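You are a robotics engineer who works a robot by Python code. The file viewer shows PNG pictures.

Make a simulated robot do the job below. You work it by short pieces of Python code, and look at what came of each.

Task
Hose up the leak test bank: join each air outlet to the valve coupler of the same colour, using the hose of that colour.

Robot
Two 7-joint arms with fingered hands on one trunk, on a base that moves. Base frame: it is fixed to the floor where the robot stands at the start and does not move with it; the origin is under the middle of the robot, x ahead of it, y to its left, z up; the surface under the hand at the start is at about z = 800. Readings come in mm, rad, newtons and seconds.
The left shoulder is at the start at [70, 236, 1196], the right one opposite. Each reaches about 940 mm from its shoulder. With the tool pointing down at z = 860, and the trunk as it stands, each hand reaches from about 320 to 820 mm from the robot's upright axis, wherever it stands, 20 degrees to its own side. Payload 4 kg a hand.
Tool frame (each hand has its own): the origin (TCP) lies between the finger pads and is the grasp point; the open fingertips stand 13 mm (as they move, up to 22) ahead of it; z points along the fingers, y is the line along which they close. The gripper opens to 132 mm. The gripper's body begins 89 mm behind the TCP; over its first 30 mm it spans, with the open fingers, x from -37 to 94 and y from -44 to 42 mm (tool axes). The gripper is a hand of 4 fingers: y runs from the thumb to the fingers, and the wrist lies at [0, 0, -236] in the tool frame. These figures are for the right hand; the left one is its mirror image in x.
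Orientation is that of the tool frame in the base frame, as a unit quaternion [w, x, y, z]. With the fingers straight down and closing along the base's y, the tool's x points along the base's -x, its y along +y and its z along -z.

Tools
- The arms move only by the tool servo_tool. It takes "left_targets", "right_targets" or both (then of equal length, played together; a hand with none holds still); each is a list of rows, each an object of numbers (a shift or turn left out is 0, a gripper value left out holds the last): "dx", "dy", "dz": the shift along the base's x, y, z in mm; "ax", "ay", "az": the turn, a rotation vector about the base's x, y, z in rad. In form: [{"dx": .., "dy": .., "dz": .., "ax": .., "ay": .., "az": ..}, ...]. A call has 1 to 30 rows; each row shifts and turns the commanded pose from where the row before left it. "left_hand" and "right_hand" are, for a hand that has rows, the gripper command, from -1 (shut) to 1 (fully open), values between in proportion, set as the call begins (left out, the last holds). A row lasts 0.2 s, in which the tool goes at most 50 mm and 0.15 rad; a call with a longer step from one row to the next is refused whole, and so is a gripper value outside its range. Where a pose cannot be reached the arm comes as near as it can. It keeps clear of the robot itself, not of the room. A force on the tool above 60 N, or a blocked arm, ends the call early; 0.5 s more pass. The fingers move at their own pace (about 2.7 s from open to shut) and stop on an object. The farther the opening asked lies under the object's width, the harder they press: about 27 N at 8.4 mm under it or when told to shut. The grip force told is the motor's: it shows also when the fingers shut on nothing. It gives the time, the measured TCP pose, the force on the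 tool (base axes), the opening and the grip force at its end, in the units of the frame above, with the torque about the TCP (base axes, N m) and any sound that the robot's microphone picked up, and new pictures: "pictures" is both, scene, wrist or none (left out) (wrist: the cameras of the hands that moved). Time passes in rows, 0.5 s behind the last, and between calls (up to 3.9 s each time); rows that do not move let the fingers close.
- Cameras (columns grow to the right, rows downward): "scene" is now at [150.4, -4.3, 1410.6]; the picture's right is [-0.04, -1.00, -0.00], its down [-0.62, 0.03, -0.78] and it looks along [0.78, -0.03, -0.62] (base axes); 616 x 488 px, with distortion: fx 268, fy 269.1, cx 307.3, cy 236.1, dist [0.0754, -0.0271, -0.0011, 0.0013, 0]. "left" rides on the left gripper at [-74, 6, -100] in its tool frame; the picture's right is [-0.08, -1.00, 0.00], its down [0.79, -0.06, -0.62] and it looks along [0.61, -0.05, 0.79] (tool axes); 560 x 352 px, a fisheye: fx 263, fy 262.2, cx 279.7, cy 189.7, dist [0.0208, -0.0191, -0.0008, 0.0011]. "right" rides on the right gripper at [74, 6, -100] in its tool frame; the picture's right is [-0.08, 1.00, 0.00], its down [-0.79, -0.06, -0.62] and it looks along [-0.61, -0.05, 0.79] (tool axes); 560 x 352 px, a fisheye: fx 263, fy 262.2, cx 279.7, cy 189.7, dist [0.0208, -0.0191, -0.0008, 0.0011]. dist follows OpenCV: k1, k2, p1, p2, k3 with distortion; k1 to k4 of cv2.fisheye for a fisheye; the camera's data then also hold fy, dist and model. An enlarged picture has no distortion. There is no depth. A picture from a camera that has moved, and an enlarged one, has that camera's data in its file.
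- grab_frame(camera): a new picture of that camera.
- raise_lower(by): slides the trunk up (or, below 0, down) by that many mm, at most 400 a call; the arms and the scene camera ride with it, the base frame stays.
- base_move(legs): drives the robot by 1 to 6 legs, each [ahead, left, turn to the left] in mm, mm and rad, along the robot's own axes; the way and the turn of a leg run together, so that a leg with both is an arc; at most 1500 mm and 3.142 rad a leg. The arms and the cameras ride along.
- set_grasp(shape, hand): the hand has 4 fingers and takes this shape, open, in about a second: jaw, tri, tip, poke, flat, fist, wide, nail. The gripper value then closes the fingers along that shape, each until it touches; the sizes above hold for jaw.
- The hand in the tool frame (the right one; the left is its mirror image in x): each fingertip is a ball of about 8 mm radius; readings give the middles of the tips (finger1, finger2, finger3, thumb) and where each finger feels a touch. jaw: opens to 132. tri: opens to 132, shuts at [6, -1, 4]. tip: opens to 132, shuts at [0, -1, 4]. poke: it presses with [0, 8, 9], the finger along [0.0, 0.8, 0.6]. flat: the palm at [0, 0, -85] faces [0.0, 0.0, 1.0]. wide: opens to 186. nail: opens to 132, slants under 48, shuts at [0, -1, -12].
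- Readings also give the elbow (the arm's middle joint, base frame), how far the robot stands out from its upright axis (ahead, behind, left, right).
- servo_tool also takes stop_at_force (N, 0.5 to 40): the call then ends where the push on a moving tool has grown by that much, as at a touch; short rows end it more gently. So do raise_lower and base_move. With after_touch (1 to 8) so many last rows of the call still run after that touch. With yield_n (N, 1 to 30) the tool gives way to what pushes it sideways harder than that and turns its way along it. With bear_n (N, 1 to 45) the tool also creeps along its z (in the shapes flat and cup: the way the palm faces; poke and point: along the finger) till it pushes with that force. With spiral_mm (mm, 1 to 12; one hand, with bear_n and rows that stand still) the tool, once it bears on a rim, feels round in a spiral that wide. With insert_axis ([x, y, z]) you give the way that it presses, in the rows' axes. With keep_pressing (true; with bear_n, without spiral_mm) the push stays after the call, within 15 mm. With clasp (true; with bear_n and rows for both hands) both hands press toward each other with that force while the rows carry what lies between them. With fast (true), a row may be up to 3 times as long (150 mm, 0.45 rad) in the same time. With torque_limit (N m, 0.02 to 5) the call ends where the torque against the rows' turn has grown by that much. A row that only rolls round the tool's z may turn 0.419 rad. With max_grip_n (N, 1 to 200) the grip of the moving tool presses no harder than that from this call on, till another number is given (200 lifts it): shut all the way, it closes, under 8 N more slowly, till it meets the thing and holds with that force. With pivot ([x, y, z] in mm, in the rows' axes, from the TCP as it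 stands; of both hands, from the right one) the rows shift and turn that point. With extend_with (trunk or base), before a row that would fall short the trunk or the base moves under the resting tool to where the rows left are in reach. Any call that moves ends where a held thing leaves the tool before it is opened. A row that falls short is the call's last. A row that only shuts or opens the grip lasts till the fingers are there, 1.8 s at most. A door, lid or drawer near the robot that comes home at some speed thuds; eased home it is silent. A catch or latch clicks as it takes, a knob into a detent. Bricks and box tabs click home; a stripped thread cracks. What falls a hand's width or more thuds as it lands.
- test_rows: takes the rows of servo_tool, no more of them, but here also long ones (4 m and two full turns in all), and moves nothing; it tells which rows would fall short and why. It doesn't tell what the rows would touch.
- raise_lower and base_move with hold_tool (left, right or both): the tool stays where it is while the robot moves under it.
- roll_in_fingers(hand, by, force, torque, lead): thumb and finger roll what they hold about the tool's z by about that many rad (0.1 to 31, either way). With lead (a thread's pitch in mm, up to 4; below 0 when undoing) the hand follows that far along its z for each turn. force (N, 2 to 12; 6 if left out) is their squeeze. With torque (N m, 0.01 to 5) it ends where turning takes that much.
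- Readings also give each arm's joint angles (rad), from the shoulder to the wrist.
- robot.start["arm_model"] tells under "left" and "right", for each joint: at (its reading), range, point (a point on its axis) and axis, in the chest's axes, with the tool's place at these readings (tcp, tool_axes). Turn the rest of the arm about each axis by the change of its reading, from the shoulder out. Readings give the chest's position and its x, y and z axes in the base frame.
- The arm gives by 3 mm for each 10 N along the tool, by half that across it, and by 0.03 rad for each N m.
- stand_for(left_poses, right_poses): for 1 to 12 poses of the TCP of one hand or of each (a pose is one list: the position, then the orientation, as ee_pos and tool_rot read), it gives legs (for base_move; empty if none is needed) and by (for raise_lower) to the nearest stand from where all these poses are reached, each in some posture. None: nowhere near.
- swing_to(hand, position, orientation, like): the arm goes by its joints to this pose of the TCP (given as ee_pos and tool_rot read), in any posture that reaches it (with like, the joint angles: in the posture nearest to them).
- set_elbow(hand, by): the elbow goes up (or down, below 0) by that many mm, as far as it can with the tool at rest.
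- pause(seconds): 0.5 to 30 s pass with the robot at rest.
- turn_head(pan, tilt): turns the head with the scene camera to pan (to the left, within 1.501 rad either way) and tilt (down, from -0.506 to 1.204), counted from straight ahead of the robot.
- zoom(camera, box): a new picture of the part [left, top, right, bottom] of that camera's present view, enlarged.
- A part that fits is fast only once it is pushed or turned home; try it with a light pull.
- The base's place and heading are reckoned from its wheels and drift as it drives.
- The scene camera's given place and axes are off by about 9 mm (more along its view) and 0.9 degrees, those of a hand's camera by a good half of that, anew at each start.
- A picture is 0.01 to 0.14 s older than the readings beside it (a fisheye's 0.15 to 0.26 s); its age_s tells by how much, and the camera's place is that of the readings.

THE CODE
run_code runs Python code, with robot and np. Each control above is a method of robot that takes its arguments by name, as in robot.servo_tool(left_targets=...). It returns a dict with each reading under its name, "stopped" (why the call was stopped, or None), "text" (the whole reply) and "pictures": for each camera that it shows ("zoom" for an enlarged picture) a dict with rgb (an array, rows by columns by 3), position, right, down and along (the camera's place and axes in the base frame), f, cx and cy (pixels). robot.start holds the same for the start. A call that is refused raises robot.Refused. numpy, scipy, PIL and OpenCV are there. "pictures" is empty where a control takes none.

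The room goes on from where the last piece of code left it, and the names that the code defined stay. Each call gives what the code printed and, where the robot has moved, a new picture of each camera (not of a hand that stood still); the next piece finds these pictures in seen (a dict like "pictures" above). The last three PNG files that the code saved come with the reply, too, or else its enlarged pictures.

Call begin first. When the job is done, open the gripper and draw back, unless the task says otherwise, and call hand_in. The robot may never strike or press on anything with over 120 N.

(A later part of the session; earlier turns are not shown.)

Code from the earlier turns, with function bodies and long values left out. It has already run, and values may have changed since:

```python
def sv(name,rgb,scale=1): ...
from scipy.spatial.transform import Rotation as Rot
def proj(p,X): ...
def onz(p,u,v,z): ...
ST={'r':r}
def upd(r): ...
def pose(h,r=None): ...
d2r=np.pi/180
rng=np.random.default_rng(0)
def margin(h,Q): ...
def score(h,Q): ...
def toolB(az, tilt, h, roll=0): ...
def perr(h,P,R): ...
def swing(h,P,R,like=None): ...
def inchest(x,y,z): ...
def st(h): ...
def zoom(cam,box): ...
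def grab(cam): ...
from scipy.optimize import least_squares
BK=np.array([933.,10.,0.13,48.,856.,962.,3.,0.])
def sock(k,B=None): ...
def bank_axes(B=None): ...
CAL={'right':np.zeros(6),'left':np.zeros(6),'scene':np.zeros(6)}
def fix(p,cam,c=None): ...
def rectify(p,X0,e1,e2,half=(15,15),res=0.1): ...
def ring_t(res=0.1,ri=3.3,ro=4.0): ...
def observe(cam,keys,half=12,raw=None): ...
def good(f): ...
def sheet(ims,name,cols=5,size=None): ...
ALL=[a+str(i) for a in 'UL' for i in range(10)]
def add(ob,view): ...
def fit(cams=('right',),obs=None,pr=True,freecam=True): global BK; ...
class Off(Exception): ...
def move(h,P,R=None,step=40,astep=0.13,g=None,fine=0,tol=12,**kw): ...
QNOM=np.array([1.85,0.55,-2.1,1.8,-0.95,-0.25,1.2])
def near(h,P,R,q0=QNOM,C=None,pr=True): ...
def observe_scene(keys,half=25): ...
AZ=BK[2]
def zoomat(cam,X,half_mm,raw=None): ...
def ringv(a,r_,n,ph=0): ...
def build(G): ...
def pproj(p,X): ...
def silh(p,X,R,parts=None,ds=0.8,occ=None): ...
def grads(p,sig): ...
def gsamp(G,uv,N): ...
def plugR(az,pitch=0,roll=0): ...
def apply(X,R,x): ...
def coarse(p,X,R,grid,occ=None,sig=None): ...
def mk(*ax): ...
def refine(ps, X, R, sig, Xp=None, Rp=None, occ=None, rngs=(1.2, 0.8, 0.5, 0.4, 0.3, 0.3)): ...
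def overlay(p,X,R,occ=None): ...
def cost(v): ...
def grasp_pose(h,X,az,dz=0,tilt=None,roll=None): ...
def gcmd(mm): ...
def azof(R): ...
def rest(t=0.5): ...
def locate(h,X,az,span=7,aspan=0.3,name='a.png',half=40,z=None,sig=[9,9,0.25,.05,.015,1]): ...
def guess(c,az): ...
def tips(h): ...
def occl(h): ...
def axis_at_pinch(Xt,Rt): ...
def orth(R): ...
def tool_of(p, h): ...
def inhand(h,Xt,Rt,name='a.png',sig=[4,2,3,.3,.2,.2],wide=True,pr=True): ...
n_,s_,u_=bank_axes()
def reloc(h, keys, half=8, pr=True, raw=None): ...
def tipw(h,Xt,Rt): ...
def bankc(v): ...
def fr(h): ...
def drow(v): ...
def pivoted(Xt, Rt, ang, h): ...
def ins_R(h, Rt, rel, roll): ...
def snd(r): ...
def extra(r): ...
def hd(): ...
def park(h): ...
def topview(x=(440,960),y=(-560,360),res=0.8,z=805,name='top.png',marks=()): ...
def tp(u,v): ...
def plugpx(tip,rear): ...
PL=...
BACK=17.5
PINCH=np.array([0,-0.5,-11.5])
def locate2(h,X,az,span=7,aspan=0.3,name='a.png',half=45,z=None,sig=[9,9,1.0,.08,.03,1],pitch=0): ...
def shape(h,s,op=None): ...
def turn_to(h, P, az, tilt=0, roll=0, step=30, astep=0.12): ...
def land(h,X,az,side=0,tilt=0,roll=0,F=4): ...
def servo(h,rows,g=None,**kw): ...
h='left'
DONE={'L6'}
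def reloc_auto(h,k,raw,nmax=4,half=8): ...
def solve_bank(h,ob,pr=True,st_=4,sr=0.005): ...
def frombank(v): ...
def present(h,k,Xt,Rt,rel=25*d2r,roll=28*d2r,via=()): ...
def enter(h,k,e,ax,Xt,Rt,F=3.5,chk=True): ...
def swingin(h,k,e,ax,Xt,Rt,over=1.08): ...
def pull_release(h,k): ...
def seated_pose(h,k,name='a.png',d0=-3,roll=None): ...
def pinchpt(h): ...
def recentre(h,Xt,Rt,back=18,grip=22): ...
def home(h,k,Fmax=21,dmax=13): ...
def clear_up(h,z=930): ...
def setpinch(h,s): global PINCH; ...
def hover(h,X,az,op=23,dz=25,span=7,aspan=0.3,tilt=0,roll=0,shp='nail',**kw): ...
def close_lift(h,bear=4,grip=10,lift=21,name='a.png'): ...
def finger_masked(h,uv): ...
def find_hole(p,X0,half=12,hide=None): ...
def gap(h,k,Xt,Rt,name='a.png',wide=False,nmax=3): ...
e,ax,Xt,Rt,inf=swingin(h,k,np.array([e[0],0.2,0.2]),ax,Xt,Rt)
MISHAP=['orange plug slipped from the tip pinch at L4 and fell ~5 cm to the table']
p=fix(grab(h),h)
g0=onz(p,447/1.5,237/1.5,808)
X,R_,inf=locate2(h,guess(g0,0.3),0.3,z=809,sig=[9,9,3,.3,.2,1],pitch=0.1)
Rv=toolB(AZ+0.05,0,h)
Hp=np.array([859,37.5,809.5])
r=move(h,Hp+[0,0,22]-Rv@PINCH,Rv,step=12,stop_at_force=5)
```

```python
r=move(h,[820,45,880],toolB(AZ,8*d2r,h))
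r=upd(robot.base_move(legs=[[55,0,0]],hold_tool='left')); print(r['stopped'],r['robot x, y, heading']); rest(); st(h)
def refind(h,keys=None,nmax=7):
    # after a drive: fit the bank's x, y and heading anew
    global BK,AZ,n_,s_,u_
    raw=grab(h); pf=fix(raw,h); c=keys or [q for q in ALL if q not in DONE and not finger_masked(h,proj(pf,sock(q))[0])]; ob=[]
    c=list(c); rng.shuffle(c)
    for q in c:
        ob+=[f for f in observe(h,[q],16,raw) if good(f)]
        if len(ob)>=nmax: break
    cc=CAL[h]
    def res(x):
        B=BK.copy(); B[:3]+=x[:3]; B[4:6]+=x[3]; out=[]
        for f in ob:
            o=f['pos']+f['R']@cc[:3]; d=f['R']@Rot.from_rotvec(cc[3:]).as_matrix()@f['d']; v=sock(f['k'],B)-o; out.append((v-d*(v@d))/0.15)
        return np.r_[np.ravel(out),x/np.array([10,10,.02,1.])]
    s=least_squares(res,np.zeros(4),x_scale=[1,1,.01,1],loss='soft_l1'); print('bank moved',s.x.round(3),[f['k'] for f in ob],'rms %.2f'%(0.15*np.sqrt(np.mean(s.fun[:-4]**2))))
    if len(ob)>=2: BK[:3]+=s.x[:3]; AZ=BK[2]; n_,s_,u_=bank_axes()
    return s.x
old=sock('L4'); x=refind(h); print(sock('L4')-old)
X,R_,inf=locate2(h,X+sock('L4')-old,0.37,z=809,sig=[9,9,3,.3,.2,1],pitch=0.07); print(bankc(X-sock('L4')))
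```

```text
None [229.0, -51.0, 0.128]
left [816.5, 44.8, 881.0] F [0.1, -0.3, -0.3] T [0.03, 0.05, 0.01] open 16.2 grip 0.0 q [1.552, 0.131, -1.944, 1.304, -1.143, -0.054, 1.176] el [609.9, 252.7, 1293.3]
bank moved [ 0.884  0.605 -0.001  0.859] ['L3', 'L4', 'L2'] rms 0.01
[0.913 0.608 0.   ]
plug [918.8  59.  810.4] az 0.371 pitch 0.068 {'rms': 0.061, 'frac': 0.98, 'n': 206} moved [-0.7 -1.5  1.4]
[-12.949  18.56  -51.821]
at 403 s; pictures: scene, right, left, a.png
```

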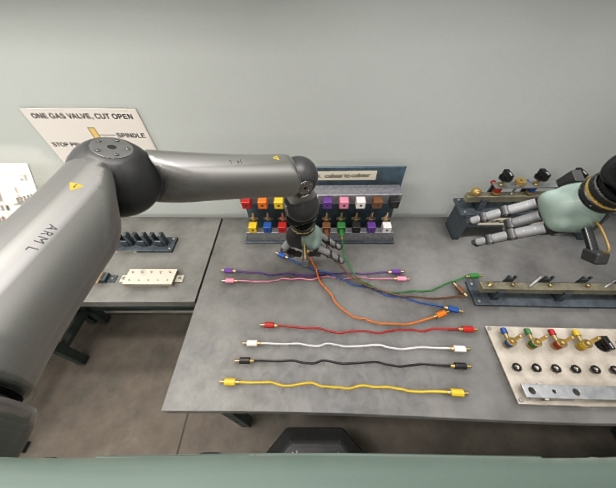

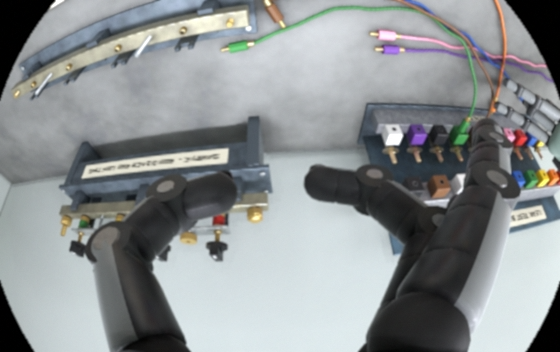

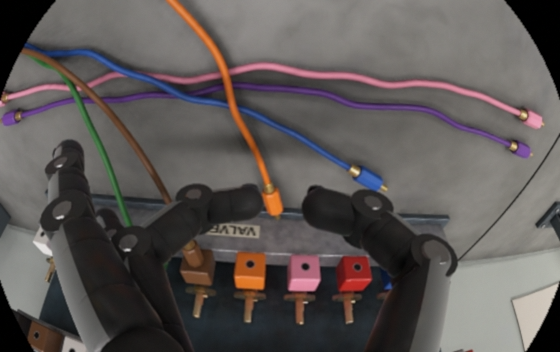

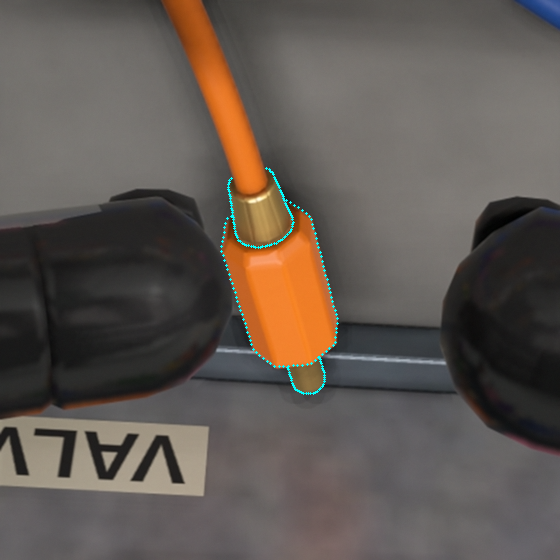

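```python
Rv=toolB(AZ+0.05,2*d2r,h); Hp=np.array([860,37.5,809.5])
r=move(h,Hp+[-15,0,55]-Rv@PINCH,Rv,step=12)
r=move(h,Hp+[0,0,22]-Rv@PINCH,Rv,step=8,stop_at_force=5); print(fr(h),r['stopped'])
if not r['stopped']:
    r=servo(h,[dict(dz=-2)]*14,stop_at_force=5); print(tips(h).round(0),fr(h))
sv('a.png',zoomat(h,Hp,50)['rgb'])
```

```text
[-3.6  1.7  1.8] stopped in row 5 (left hand): the force on the tool changed by as much as was asked; the commanded pose now lies on the row's line, as far along as the tool got
at 406 s; pictures: scene, left, a.png
```

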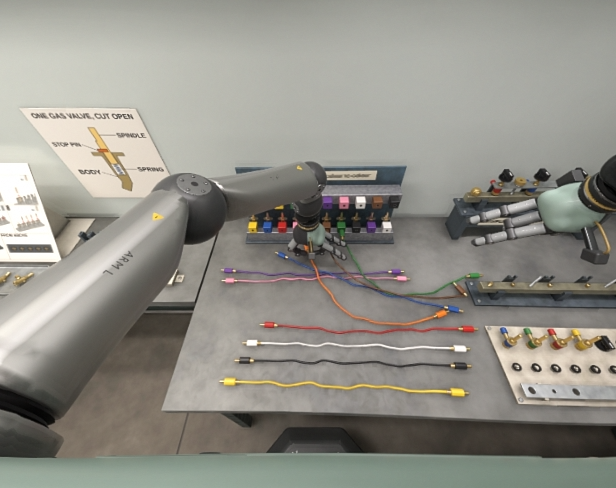

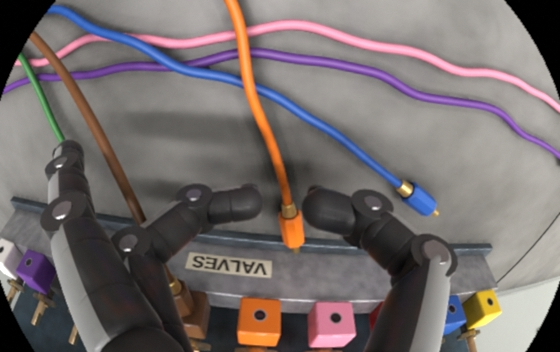

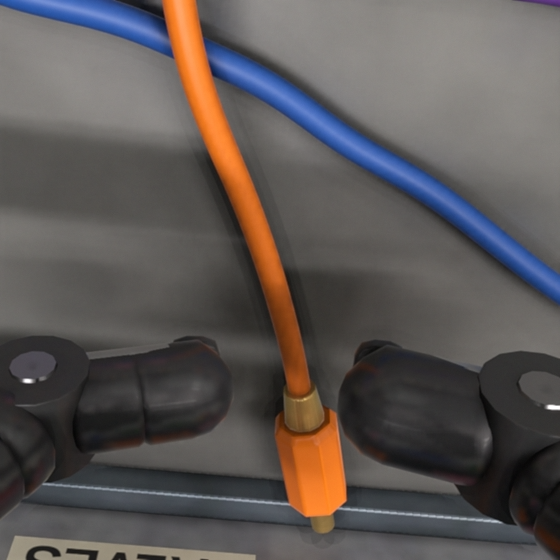

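```python
print([bankc(t-sock('L4')).round(0) for t in tips(h)],ST['r'].get(h+'_touch'))
MISHAP.append('a finger touched something at the bank (probably a seated plug) with ~4 N')
r=move(h,pose(h)[0]-n_*35+u_*20,step=12)
r=move(h,[745,-20,850],toolB(0.75,0,h)); rest()
p=fix(grab(h),h); sv('a.png',p['rgb'],1.5)
```

```text
[array([ -96., -100.,  -18.]), array([-76., -13., -20.]), array([ -50., -105.,  -11.]), array([-78.,  20., -19.])] None
at 410 s; pictures: scene, left, a.png
```

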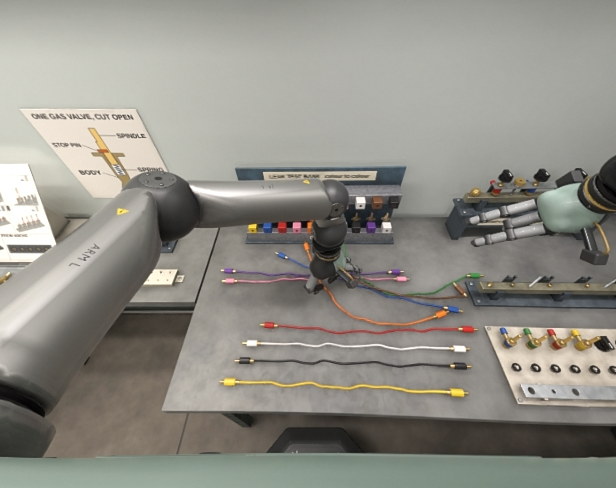

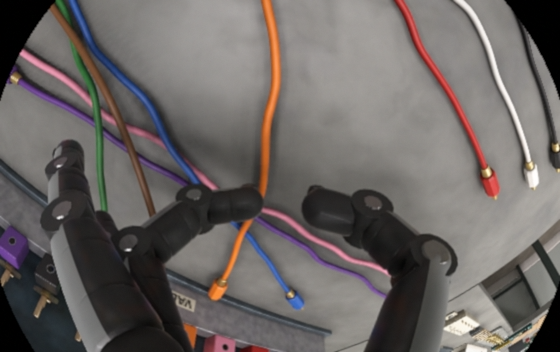

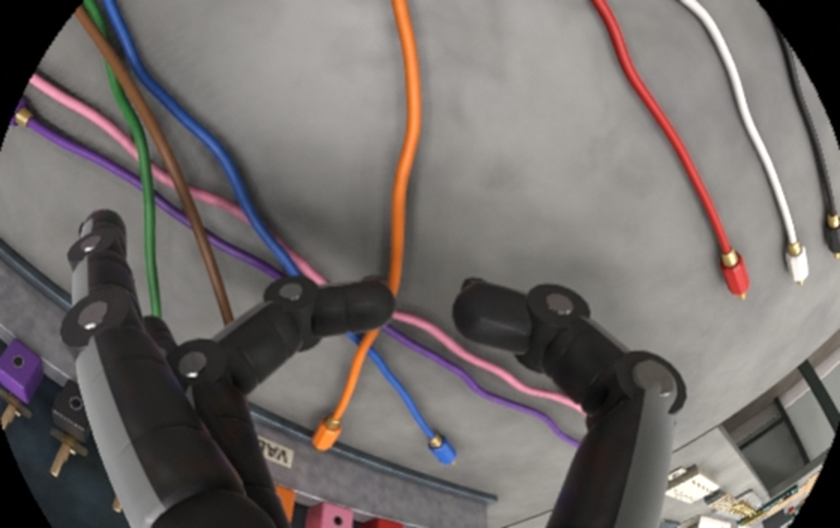

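```python
MISHAP[-1]='an idle finger pressed on the green hose with ~4 N'
Ha=onz(p,402/1.5,190/1.5,803); Hb=onz(p,396/1.5,270/1.5,803); print(Ha,Hb); Hp=(Ha+Hb)/2; azh=np.arctan2(*(Hb-Ha)[[1,0]]); print(azh)
park('left')
h='right'; shape(h,'nail',18); setpinch(h,'nail'); Rv=toolB(azh,0,h); Hp[2]=809.5
r=turn_to(h,Hp+[0,0,90]-Rv@PINCH,azh); r=move(h,Hp+[0,0,12]-Rv@PINCH,Rv,step=20,fine=1)
r=servo(h,[dict(dz=-1.5)]*12,stop_at_force=4); print(tips(h).round(0),fr(h))
sv('a.png',zoomat(h,Hp,50)['rgb'][::2,::2])
```

```text
[741.821 -35.534 803.   ] [771.924  -8.709 803.   ]
0.7278592699783555
[[673.  40. 808.]
 [747.  -8. 808.]
 [707.  70. 808.]
 [771. -35. 809.]] [0.5 0.2 1.3]
at 426 s; pictures: scene, right, left, a.png
```

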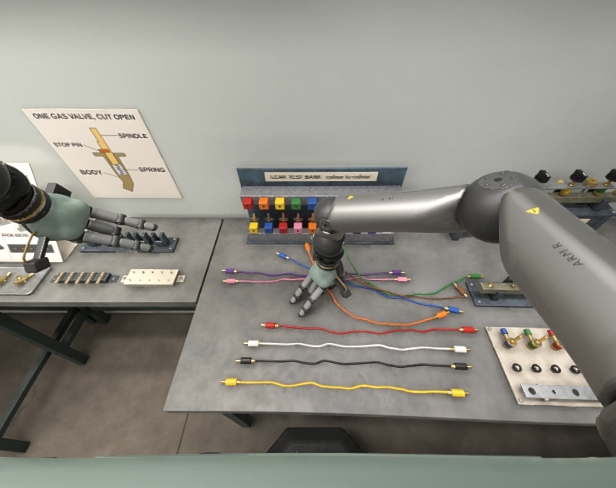

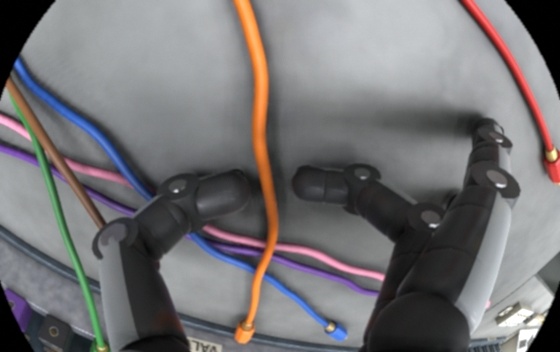

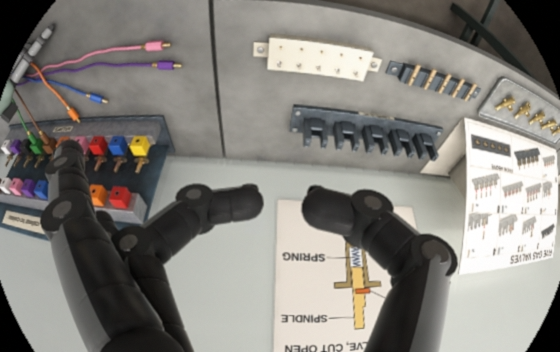

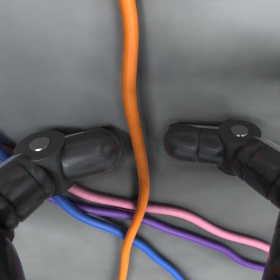

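```python
r=servo(h,[{}]*8,g=-1,max_grip_n=6,bear_n=3); print(r[h+'_opening'],r[h+'_finger_force'],r.get(h+'_touch'))
r=servo(h,[dict(dz=8)]*4+[dict(dz=8,dx=-10)]*3); print(r[h+'_opening'],r[h+'_finger_force'])
sv('a.png',zoomat(h,pose(h)[0],60)['rgb'][::2,::2])
```

```text
0.9 6.1 [[22.9, 94.9, -0.4], None, [-23.1, 96.4, 0.2], None]
0.8 6.5
at 430 s; pictures: scene, right, a.png
```

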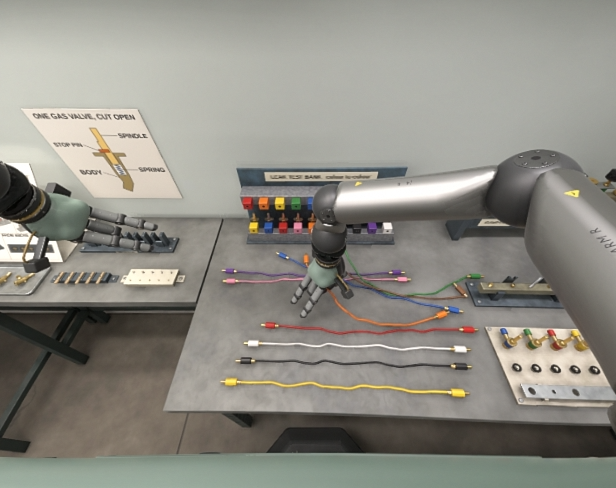

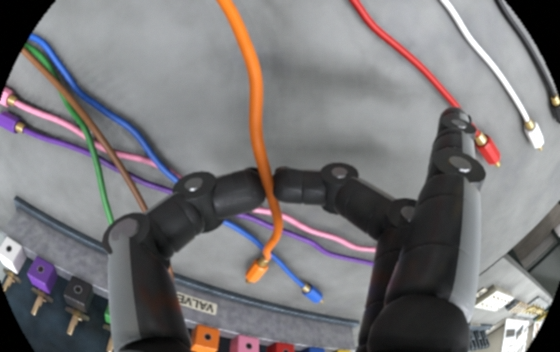

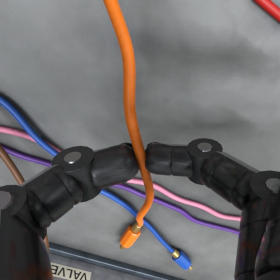

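```python
r=move(h,[700,-10,915],toolB(0.55,0,h),step=15)
r=move(h,[625,25,900],toolB(0.3,0,h),step=15)
r=move(h,[570,25,818],toolB(0.3,0,h),step=12)
r=servo(h,[{}]*3,g=gcmd(20)); r=servo(h,[dict(dz=20)]*4)
park('right'); im=topview(x=(480,960),y=(-480,330),res=0.9)
```

```text
at 444 s; pictures: scene, right, top.png
```

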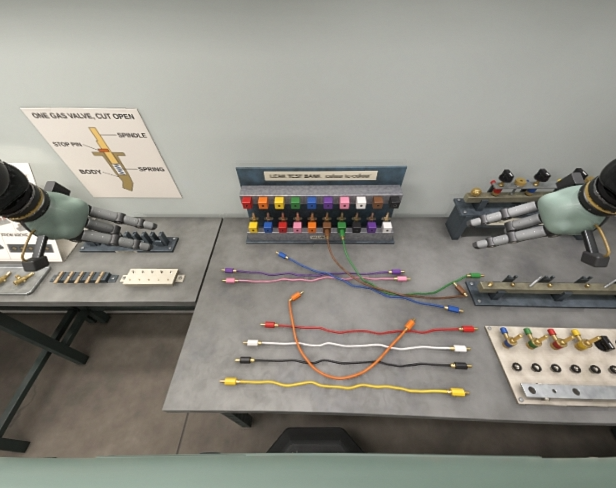

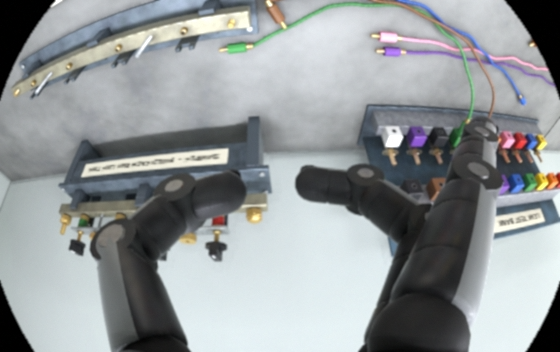

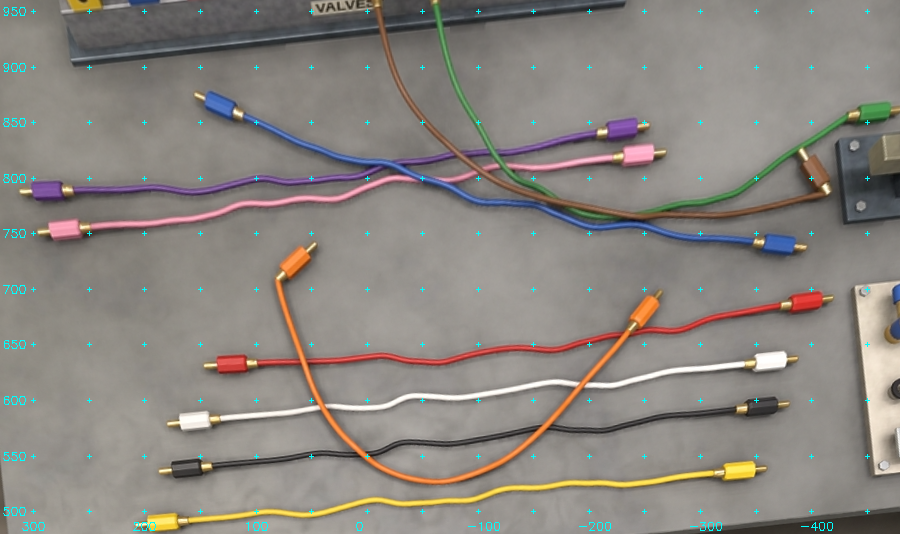

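```python
h='left'; k='L4'
def finger_masked(h,uv):
    u,v=uv; u=u if h=='right' else 560-u
    return (95<u<195 and v>215) or (130<u<250 and 175<v<235) or (240<u<370 and 168<v<212) or (350<u<440 and 185<v<260) or (365<u<495 and v>215) or (420<u<490 and v>105)
X,az=plugpx((317,244),(277,280))
X,az,inf=hover(h,X,az,roll=1*d2r); st(h)
if inf['frac']>0.7:
    land(h,X,az,roll=1*d2r); Xt,Rt,inf=close_lift(h,bear=5,name='b.png')
```

```text
plug [732.9  53.8 807.9] az -0.818 pitch 0.023 {'rms': 0.055, 'frac': 0.95, 'n': 214} moved [ 1.4 -0.8  0.5]
left [719.1, 64.2, 819.9] F [-0.9, 0.0, 0.2] T [-0.01, -0.01, -0.04] open 20.7 grip 0.1 q [1.553, 0.183, -2.164, 1.518, -0.965, 0.026, 0.372] el [605.6, 273.1, 1291.8]
landed: tips z [811.7 808.8 810.4 809.4] None
closed 10.7 5.4 tips z [807.  808.6 807.2 809.5]
lifted 9.0 9.7
in hand tip [ 32.5  -2.1 -10.1] axis [ 0.999  0.025 -0.031] pinch [-19.2  -0.9   2.4] {'rms': 0.052, 'frac': 0.96, 'n': 170} | world az -0.843 pitch 0.034
at 459 s; pictures: scene, left, a.png, b.png
```

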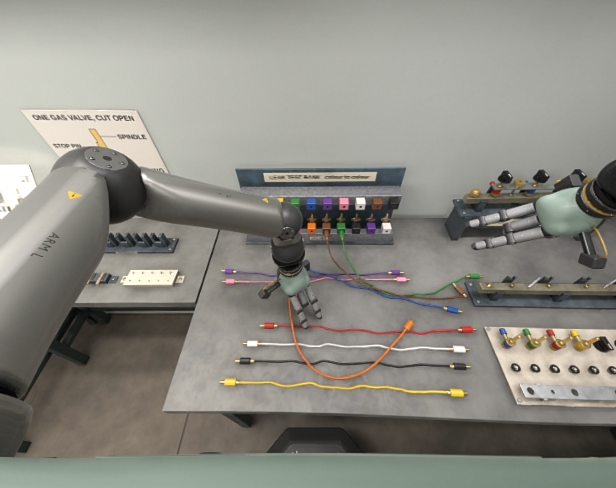

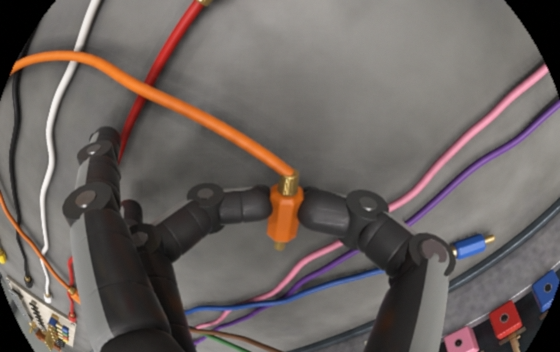

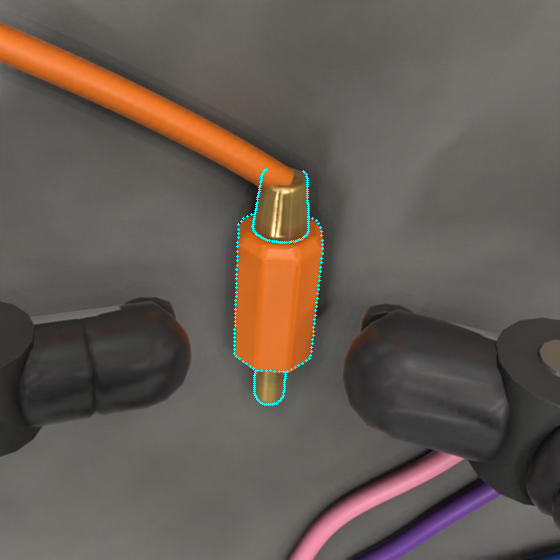

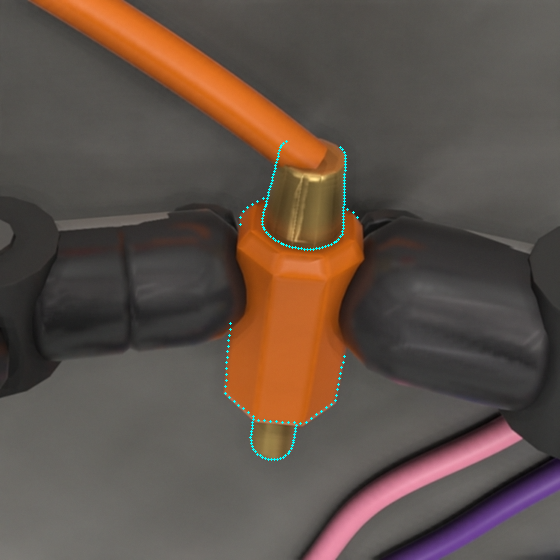

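```python
def insert(h,k,Xt,Rt,via=(),rel=25*d2r,roll=28*d2r):
    global e,ax,XT,RT
    e,ax,XT,RT,inf=present(h,k,Xt,Rt,rel=rel,roll=roll,via=via)
    if np.hypot(e[1],e[2])>6 or inf['frac']<0.6: raise Off('large offset')
    e,ax,XT,RT,inf=enter(h,k,e,ax,XT,RT)
    if e[0]<2.6: raise Off('pin not in the mouth')
    e,ax,XT,RT,inf=swingin(h,k,np.array([e[0],0.5*e[1],0.5*e[2]]),ax,XT,RT)
    return finish(h,k,e,ax,XT,RT)
insert(h,k,Xt,Rt,via=[([740,60,870],-0.4)])
```

```text
in hand tip [ 32.7  -2.  -10. ] axis [ 0.999  0.03  -0.032] pinch [-19.3  -0.9   2.6] {'rms': 0.088, 'frac': 0.89, 'n': 167} | world az 0.333 pitch 0.402
F [-0.2  0.4  0.7]
tip-hole [-6.9 -0.3  1.2] axis [0.89 0.22 0.4 ] pinch [-19.4  -0.9   2.7] fit 0.88 holes L4 L3 U6 [-0.5 -0.6 -0.4]
advanced [11.2 -0.5 -0.9] F [-1.6  0.3 -0.2] stopped
tip-hole [ 2.8 -0.2  0.5] axis [0.89 0.22 0.39] pinch [-19.4  -1.1   2.7] fit 0.9 holes L3 [-0.3  0.6 -0.4]
half [-1.9  4.4  7.9] [-1.1 -1.5 -1.9] 8.8
full [-0.   7.  12.9] [-2.3 -1.4 -0.5] 8.7
tip-hole [4.4 0.2 3.6] axis [ 0.98 -0.01  0.19] pinch [-17.1  -2.2   4.9] fit 0.68 holes L3 L1 L8 [-0.5 -0.  -0.4]
Traceback (most recent call last):
  File "code76", line 10, in <module>
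    insert(h,k,Xt,Rt,via=[([740,60,870],-0.4)])
    ~~~~~~^^^^^^^^^^^^^^^^^^^^^^^^^^^^^^^^^^^^^
  File "code76", line 9, in insert
    return finish(h,k,e,ax,XT,RT)
           ^^^^^^
NameError: name 'finish' is not defined
at 473 s; pictures: scene, left, a.png
```

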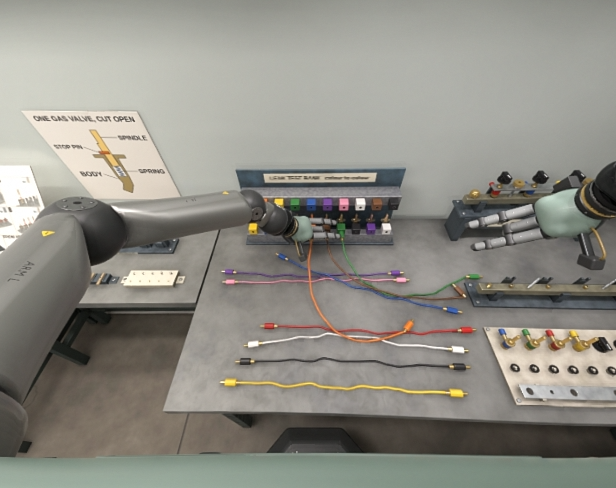

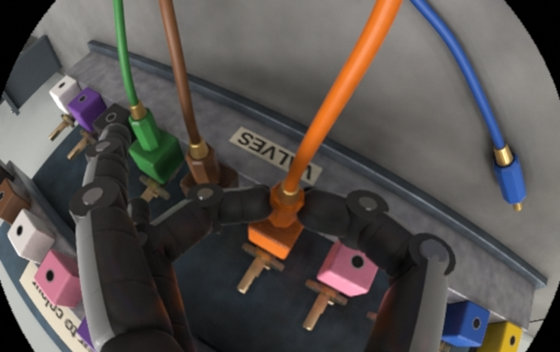

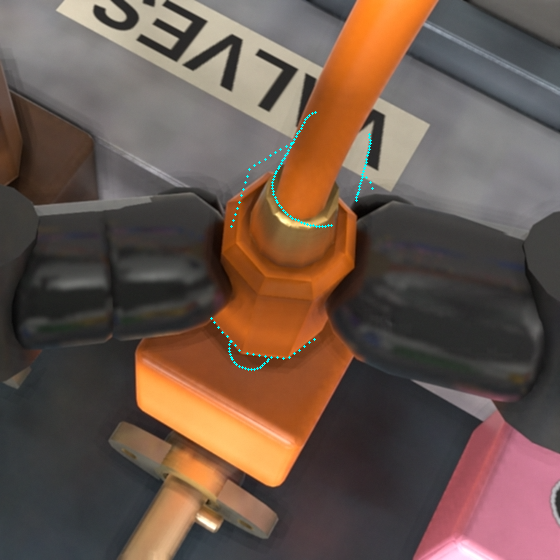

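```python
def pinchpt(h): return PINCH
def reloc_auto(h,k,raw,nmax=3,half=8):
    pf=fix(raw,h); c=[q for q in ALL if q not in DONE and q!=k and not finger_masked(h,proj(pf,sock(q))[0])]
    c.sort(key=lambda q:np.linalg.norm(sock(q)-sock(k))); ob=[]
    for q in c[:9]:
        ob+=[f for f in observe(h,[q],half,raw) if good(f)]
        if len(ob)>=nmax: break
    return solve_bank(h,ob,pr=False,st_=2) if ob else sock
def seated_pose(h,k,name='a.png',d0=-3,minfrac=0.55):
    n,s,u=bank_axes(); raw=grab(h); f_=reloc_auto(h,k,raw); X0=f_(k); X1,R1=X0+n*d0,plugR(BK[2],0,0)
    p=zoomat(h,X1-n*13,32); Pm,Rm=tool_of(p,h); T=[Pm+Rm@np.array(t) for t in ST['r'][h+'_fingertips']]; occ=[(T[1],8.5),(T[3],10.5)]
    G=mk(np.arange(-4,4.1,.6),np.arange(-1.2,1.3,.6),np.arange(-1.2,1.3,.6),np.arange(-.4,.4,.13),np.arange(-.1,.11,.05),np.arange(-.1,.11,.05))
    G[:,1]+=-G[:,5]*20; G[:,2]+=G[:,4]*20      # turn about the hole's mouth
    X2,R2=coarse(p,X1,R1,G,occ)
    X2,R2,inf,_=refine([p],X2,R2,[6,1.5,1.5,1,.07,.07],X1,plugR(BK[2],0,np.arctan2(R2[2,1],R2[2,2])),occ)
    print('shoulder-face',bankc(X2-X0).round(1),'axis',bankc(R2[:,0]).round(2),'fit',inf['frac'],'pinch',axis_at_pinch(Rm.T@(X2-Pm),Rm.T@R2)[1])
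    if name: sv(name,overlay(p,X2,R2,occ)[80:480,80:480])
    if inf['frac']<minfrac: raise Off('poor fit')
    ST['sf']=bankc(X2-X0)
    return X2,R2,Rm.T@(X2-Pm),Rm.T@R2
r=servo(h,[drow(frombank([0.8,0,0]))]*5,stop_at_force=3); print('F',fr(h))
X2,R2,Xt,Rt=seated_pose(h,k,d0=-7)
```

```text
F [-2.  -1.3 -0.7]
shoulder-face [-6.8  0.1  0.5] axis [ 1.   -0.01 -0.07] fit 0.9 pinch [-18.3  -0.7   1.8]
at 475 s; pictures: scene, a.png
```

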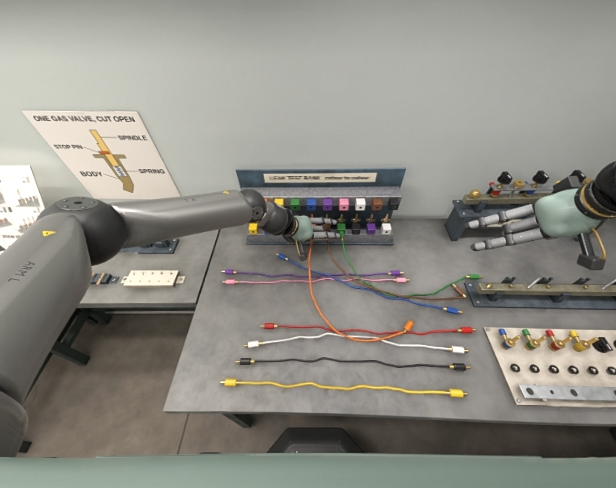

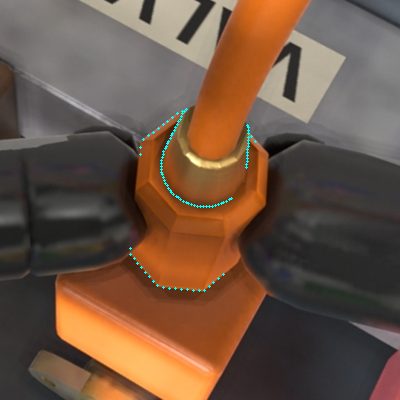

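```python
def finish(h,k,touch=True):
    if touch: servo(h,[drow(frombank([0.8,0,0]))]*7,stop_at_force=3)
    X2,R2,Xt,Rt=seated_pose(h,k,d0=-7,name='b.png')
    if not -8.6<ST['sf'][0]<1.5: raise Off('plug not deep enough')
    a=bankc(R2[:,0]); c=frombank([0,a[1],a[2]])*20
    if np.linalg.norm(c)>0.6: servo(h,[drow(c),{}])
    off=axis_at_pinch(Xt,Rt)[1]
    if np.hypot(off[1],off[2])>2.8:
        r=servo(h,[{}]*3,g=gcmd(19)); X2,R2,Xt,Rt=seated_pose(h,k,d0=-7,name='b.png')
        if not -9.5<ST['sf'][0]<1.5: raise Off('plug came out')
        recentre(h,Xt,Rt,grip=25)
    else: r=servo(h,[{}]*4,g=-1,max_grip_n=25)
    ok=home(h,k)
    if ok: pull_release(h,k)
    else: seated_pose(h,k)
    return ok
def swingin(h,k,e,ax,Xt,Rt,over=1.03):
    L=(Xt+Rt[:,0]*13.3-PINCH)@Rt[:,0]; pin=e-ax*L; d=np.array([0,-pin[1],-pin[2]])*over; ang=np.arccos(ax[0])
    P0=pose(h)[0].copy()
    if ang>0.06:
        r=servo(h,[drow(frombank(d/8+[-0.1,0,0]))]*4+[{}]*2); a=fr(h)
        if r['stopped'] or np.abs(fr(h)).max()>14: raise Off('swing')
        r=servo(h,[drow(frombank(d/8+[0.45,0,0]))]*4+[{}]*2); print('swung',bankc(pose(h)[0]-P0).round(1),a,fr(h),r[h+'_opening'])
        if r['stopped']: raise Off('swing')
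def insert(h,k,Xt,Rt,via=(),rel=25*d2r,roll=28*d2r):
    global e,ax,XT,RT
    e,ax,XT,RT,inf=present(h,k,Xt,Rt,rel=rel,roll=roll,via=via)
    if np.hypot(e[1],e[2])>6 or inf['frac']<0.6: raise Off('large offset')
    e,ax,XT,RT,inf=enter(h,k,e,ax,XT,RT)
    if e[0]<2.4: raise Off('pin not in the mouth')
    swingin(h,k,np.array([e[0],0.5*e[1],0.5*e[2]]),ax,XT,RT)
    return finish(h,k)
finish(h,k,touch=False)
```

```text
shoulder-face [-6.7  0.1  0.5] axis [ 1.   -0.01 -0.07] fit 0.9 pinch [-18.3  -0.7   1.8]
['heard: snap']
push -0.1:4(-0,1) 2.1:5(-1,-0) 2.1:5(-0,1) 2.6:6(-0,1) 3.1:7(-1,0) 3.4:9(-1,-0) 4.2:11(-1,1) 4.4:11(0,1) 7.5:10(-2,1) 8.8:11(0,-2) 9.6:12(0,1) open 8.1 SNAP
pull 0.0:-6.2 -0.1:-2.5 -0.2:-0.1 -0.4:1.4 -1.3:4.2
at 496 s; pictures: scene, left, b.png, a.png
```

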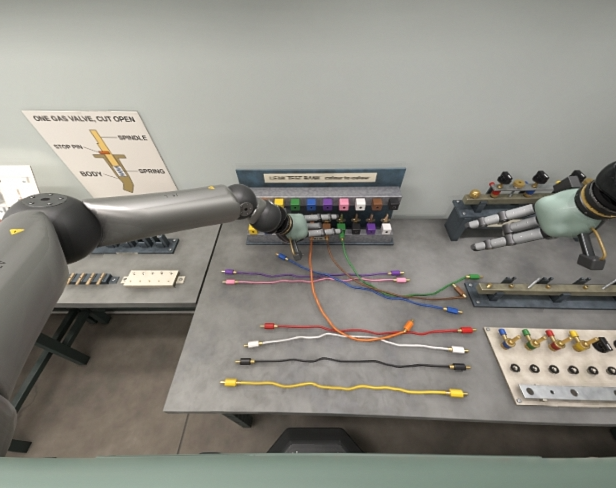

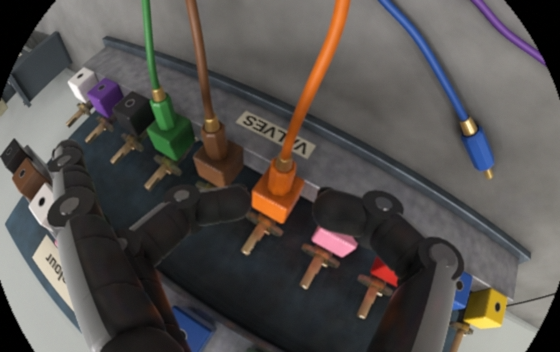

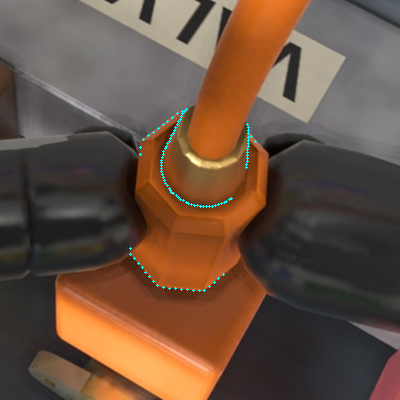

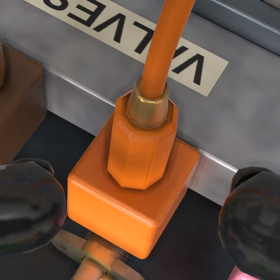

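```python
def nudge(h,X,az,vec,op=19,back=None,span=7,name='a.png'):
    global BACK
    X,az,inf=hover(h,X,az,op=op,shp='tip',span=span,name=name)
    if inf['frac']<0.6: raise Off('plug not seen well')
    b=BACK
    if back: BACK=back
    land(h,X,az); BACK=b
    servo(h,[{}]*2,g=gcmd(15.5)); v=np.array([vec[0],vec[1],0.]); nn=int(np.linalg.norm(v)/9)+1
    servo(h,[drow(v/nn)]*nn+[{}]); print('slid, F',fr(h))
    servo(h,[{}]*2,g=gcmd(22)); servo(h,[dict(dz=10)]*2+[{}])
    X,R_,inf=locate2(h,X+v,az,span=9,aspan=0.6,name=name); return X,az+(azof(R_)-az+np.pi)%(2*np.pi)-np.pi
clear_up(h)
X,az=PL['pink']
X,az=nudge(h,X,az,[-60,-8],back=19)
```

```text
plug [750.2 281.3 807. ] az 1.676 pitch 0.005 {'rms': 0.051, 'frac': 0.98, 'n': 224} moved [-2.3 -1.1 -0.4]
landed: tips z [826.7 809.2 825.9 811.1] [None, None, None, [3.4, -20.9, 13.4]]
slid, F [0.6 0.7 2.9]
plug [690.1 272.8 806.7] az 1.833 pitch 0.006 {'rms': 0.054, 'frac': 0.97, 'n': 223} moved [-0.  -0.5 -0.7]
at 519 s; pictures: scene, left, a.png
```

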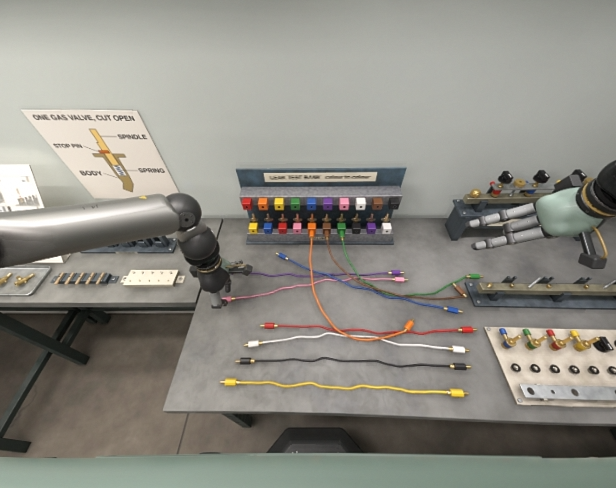

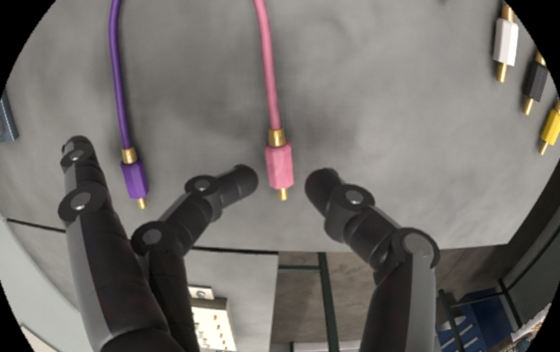

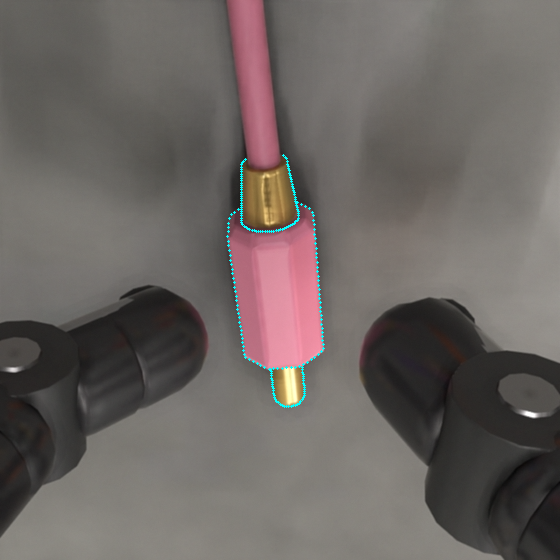

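```python
p=fix(seen['left'],'left'); print('purple at',onz(p,135,180,807))
X,az=nudge(h,X,az,[-45,-10],back=15,span=4,name=None)
def feet(h,X,az):
    setpinch(h,'nail'); P,R=grasp_pose(h,X,az,0,0,0); return [(P+R@np.array([x,102,-12.]))[:2].round(0) for x in (-23,23)]
print(feet(h,X,az))
def pick(h,X,az,roll=0.5*d2r,bear=4,span=7,aspan=0.3,op=23,side=0,z=None):
    X,az,inf=hover(h,X,az,roll=roll,span=span,aspan=aspan,op=op,z=z,name=None)
    if inf['frac']<0.65: sv('a.png',zoomat(h,X,50)['rgb']); raise Off('plug not seen well')
    land(h,X,az,roll=roll,side=side); Xt,Rt,inf=close_lift(h,bear=bear,name='b.png')
    return Xt,Rt,az
Xt,Rt,az=pick(h,X,az,span=4)
```

```text
purple at [784.499 285.979 807.   ]
plug [689.5 271.5 807.9] az 1.830 pitch 0.017 {'rms': 0.063, 'frac': 0.95, 'n': 223} moved [-0.6 -1.2  0.5]
landed: tips z [827.3 809.7 826.9 811.5] None
slid, F [ 1.  -0.5  1.3]
plug [642.4 258.6 808.4] az 2.030 pitch 0.041 {'rms': 0.073, 'frac': 0.94, 'n': 227} moved [-2.1 -3.   1. ]
[array([754., 268.]), array([733., 310.])]
plug [643.5 258.3 808.1] az 2.029 pitch 0.036 {'rms': 0.083, 'frac': 0.93, 'n': 222} moved [ 1.1 -0.3  0.7]
landed: tips z [810.9 808.9 809.6 809.1] [None, None, None, [0.2, -22.1, -3.5]]
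closed 10.6 4.9 tips z [807.3 809.5 806.5 809.9]
lifted 9.3 10.5
in hand tip [ 32.4  -2.9 -10.7] axis [ 0.998 -0.006 -0.061] pinch [-19.   -0.7   2.7] {'rms': 0.091, 'frac': 0.88, 'n': 172} | world az 2.037 pitch 0.062
at 547 s; pictures: scene, left, b.png
```

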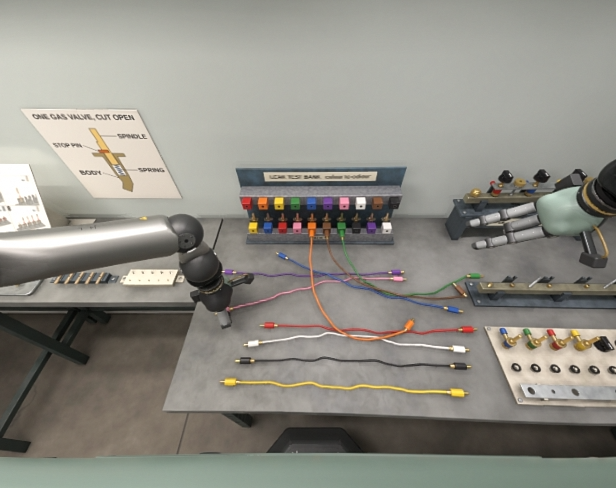

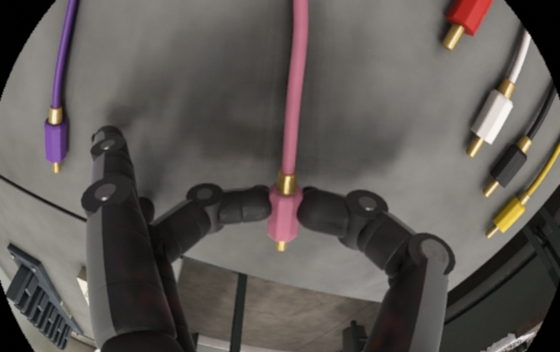

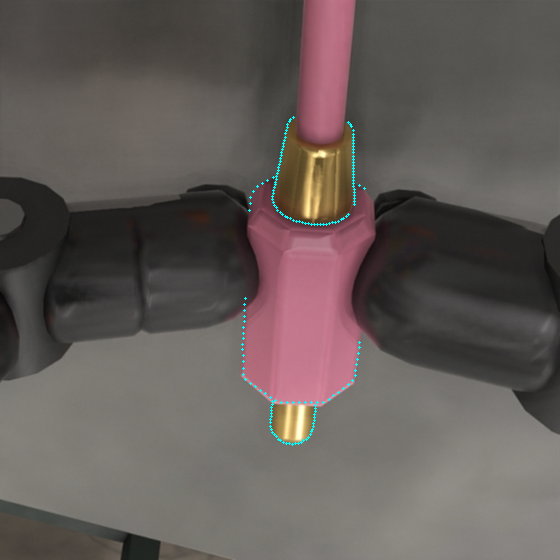

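```python
k='L3'
insert(h,k,Xt,Rt,via=[([670,240,870],1.8),([760,210,895],1.0),([815,140,895],0.4)])
```

```text
in hand tip [ 32.4  -2.6 -10.2] axis [ 0.999  0.005 -0.051] pinch [-19.   -0.9   2.9] {'rms': 0.089, 'frac': 0.89, 'n': 170} | world az 0.344 pitch 0.418
F [ 0.3  1.1 -0.3]
tip-hole [-6.   1.6 -0.3] axis [0.88 0.22 0.42] pinch [-19.5  -1.1   3.7] fit 0.88 holes L3 L2 U5 [-0.7  0.1 -0. ]
tip-hole [-5.9  0.4  0.7] axis [0.88 0.22 0.43] pinch [-19.7  -1.1   3.9] fit 0.93 holes L3 L2 U5 [-0.3 -0.2 -0.2]
advanced [10.4 -1.2  0.1] F [-1.2 -0.1  0. ] stopped
tip-hole [ 4.6  0.2 -0. ] axis [0.89 0.24 0.39] pinch [-19.3  -1.2   3.4] fit 0.89 holes L2 L8 [-0.7 -1.2 -0.5]
swung [ 0.6  7.2 13.2] [-1.7 -1.9 -1.1] [-1.8 -1.3 -2.1] 7.7
shoulder-face [-5.5  0.1  0.4] axis [ 1.   -0.03 -0.08] fit 0.91 pinch [-19.7   1.3   1.2]
['heard: snap']
push 0.5:4(-2,-2) 0.8:4(-2,-0) 2.0:4(-0,-2) 2.9:5(-1,-1) 3.4:6(-1,-0) 5.0:8(-1,-2) 5.6:10(-1,-0) 6.3:11(-1,-0) 6.6:12(-1,-0) 6.6:12(-0,-1) 8.5:9(-1,-3) 9.5:12(-0,0) open 8.3 SNAP
pull -0.1:-5.1 -0.3:-3.5 -0.4:1.4 -0.5:2.1 -0.6:2.7
at 591 s; pictures: scene, left, b.png, a.png
```

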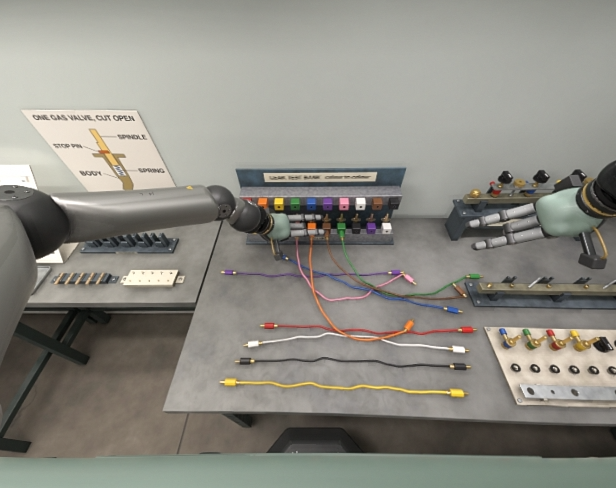

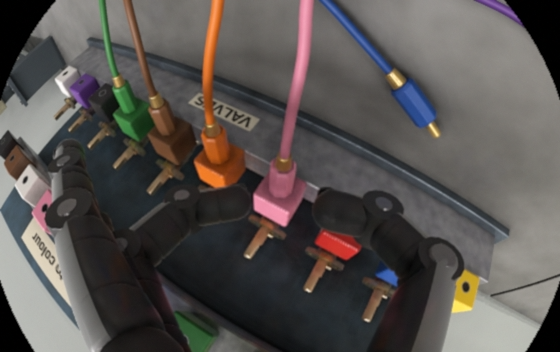

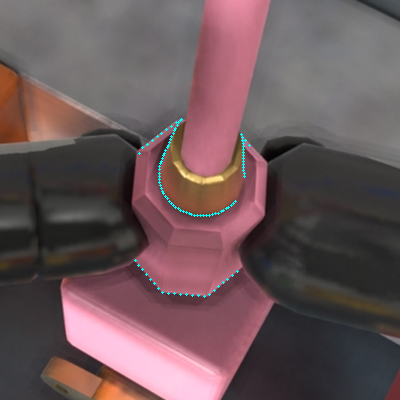

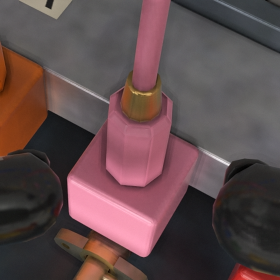

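```python
clear_up(h); park('left')
im=topview(x=(480,960),y=(-480,330),res=0.9)
for P,R in [([889,140,815],toolB(AZ,18*d2r,'right')),([740,150,815],toolB(AZ,18*d2r,'right')),([835,135,800],toolB(1.4,0,'right')),([760,135,800],toolB(1.6,0,'right')),([680,230,800],toolB(1.9,0,'right'))]: near('right',P,R,QNOM+np.array([-.4,-.3,0,-.6,0,0,-.8]))
```

```text
none
[ 1.13 -0.19 -1.6   1.03 -1.24 -0.69  1.13] [ 616. -141. 1171.] margin 0.21
none
none
none
at 597 s; pictures: scene, left, top.png
```

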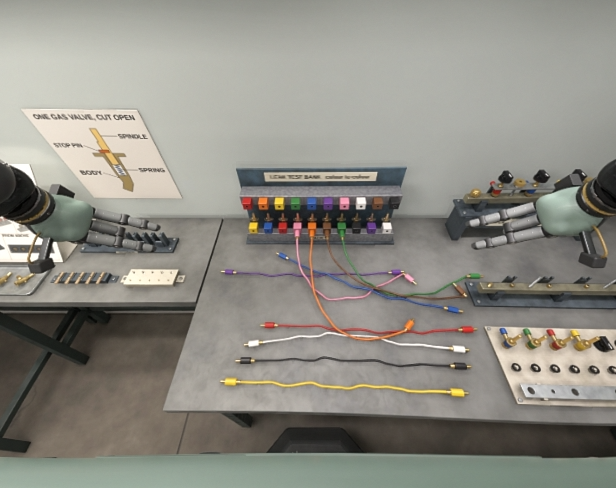

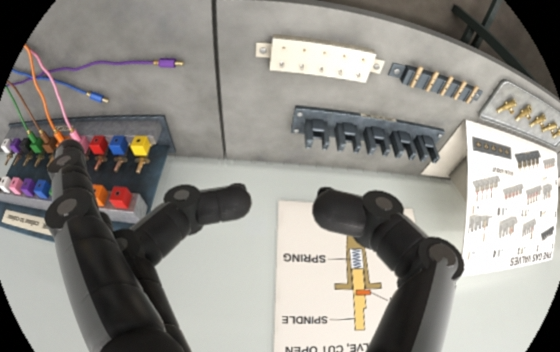

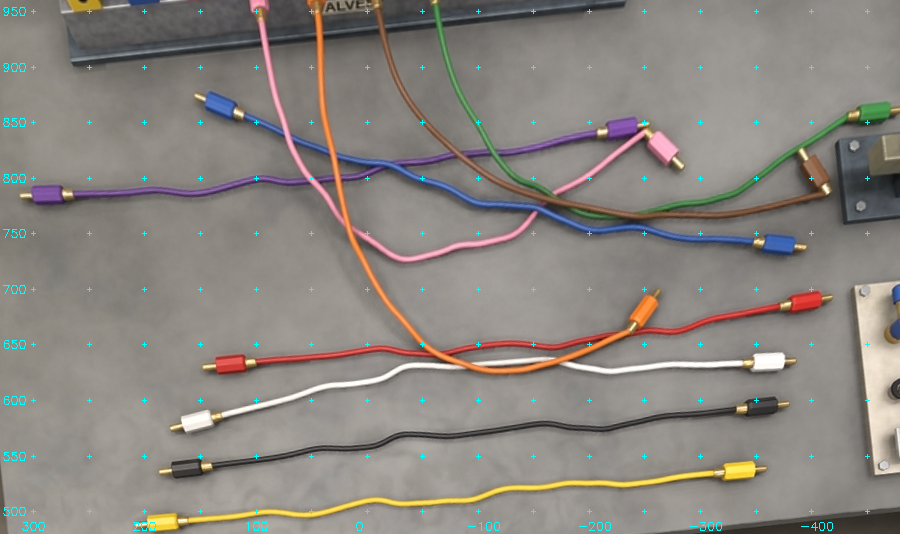

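```python
h='left'; shape(h,'tip',20); setpinch(h,'tip')
Rh=toolB(1.55,0,h,-24*d2r); idle=np.array([-23,102.5,-12.])
print([(Rh@np.array(t)).round(0) for t in ST['r'][h+'_fingertips']])
tgt=np.array([886,124,809.])
turn_to(h,tgt+[-50,0,75]-Rh@idle,1.55,0,-24*d2r); rest()
X,R_,inf=locate2(h,PL['blue'][0],PL['blue'][1],name='a.png',half=50); azb=azof(R_)
print(tips(h).round(0))
```

```text
[array([ 98., -25., -31.]), array([ 13.,  -0., -12.]), array([ 97.,  21., -33.]), array([-19.,   0.,   6.])]
plug [869.4 141.5 804.8] az 1.200 pitch 0.079 {'rms': 0.023, 'frac': 0.93, 'n': 370} moved [ 1.  -3.6 -2.6]
[[844. 124. 881.]
 [759. 150. 900.]
 [843. 171. 879.]
 [726. 150. 918.]]
at 607 s; pictures: scene, left, a.png
```

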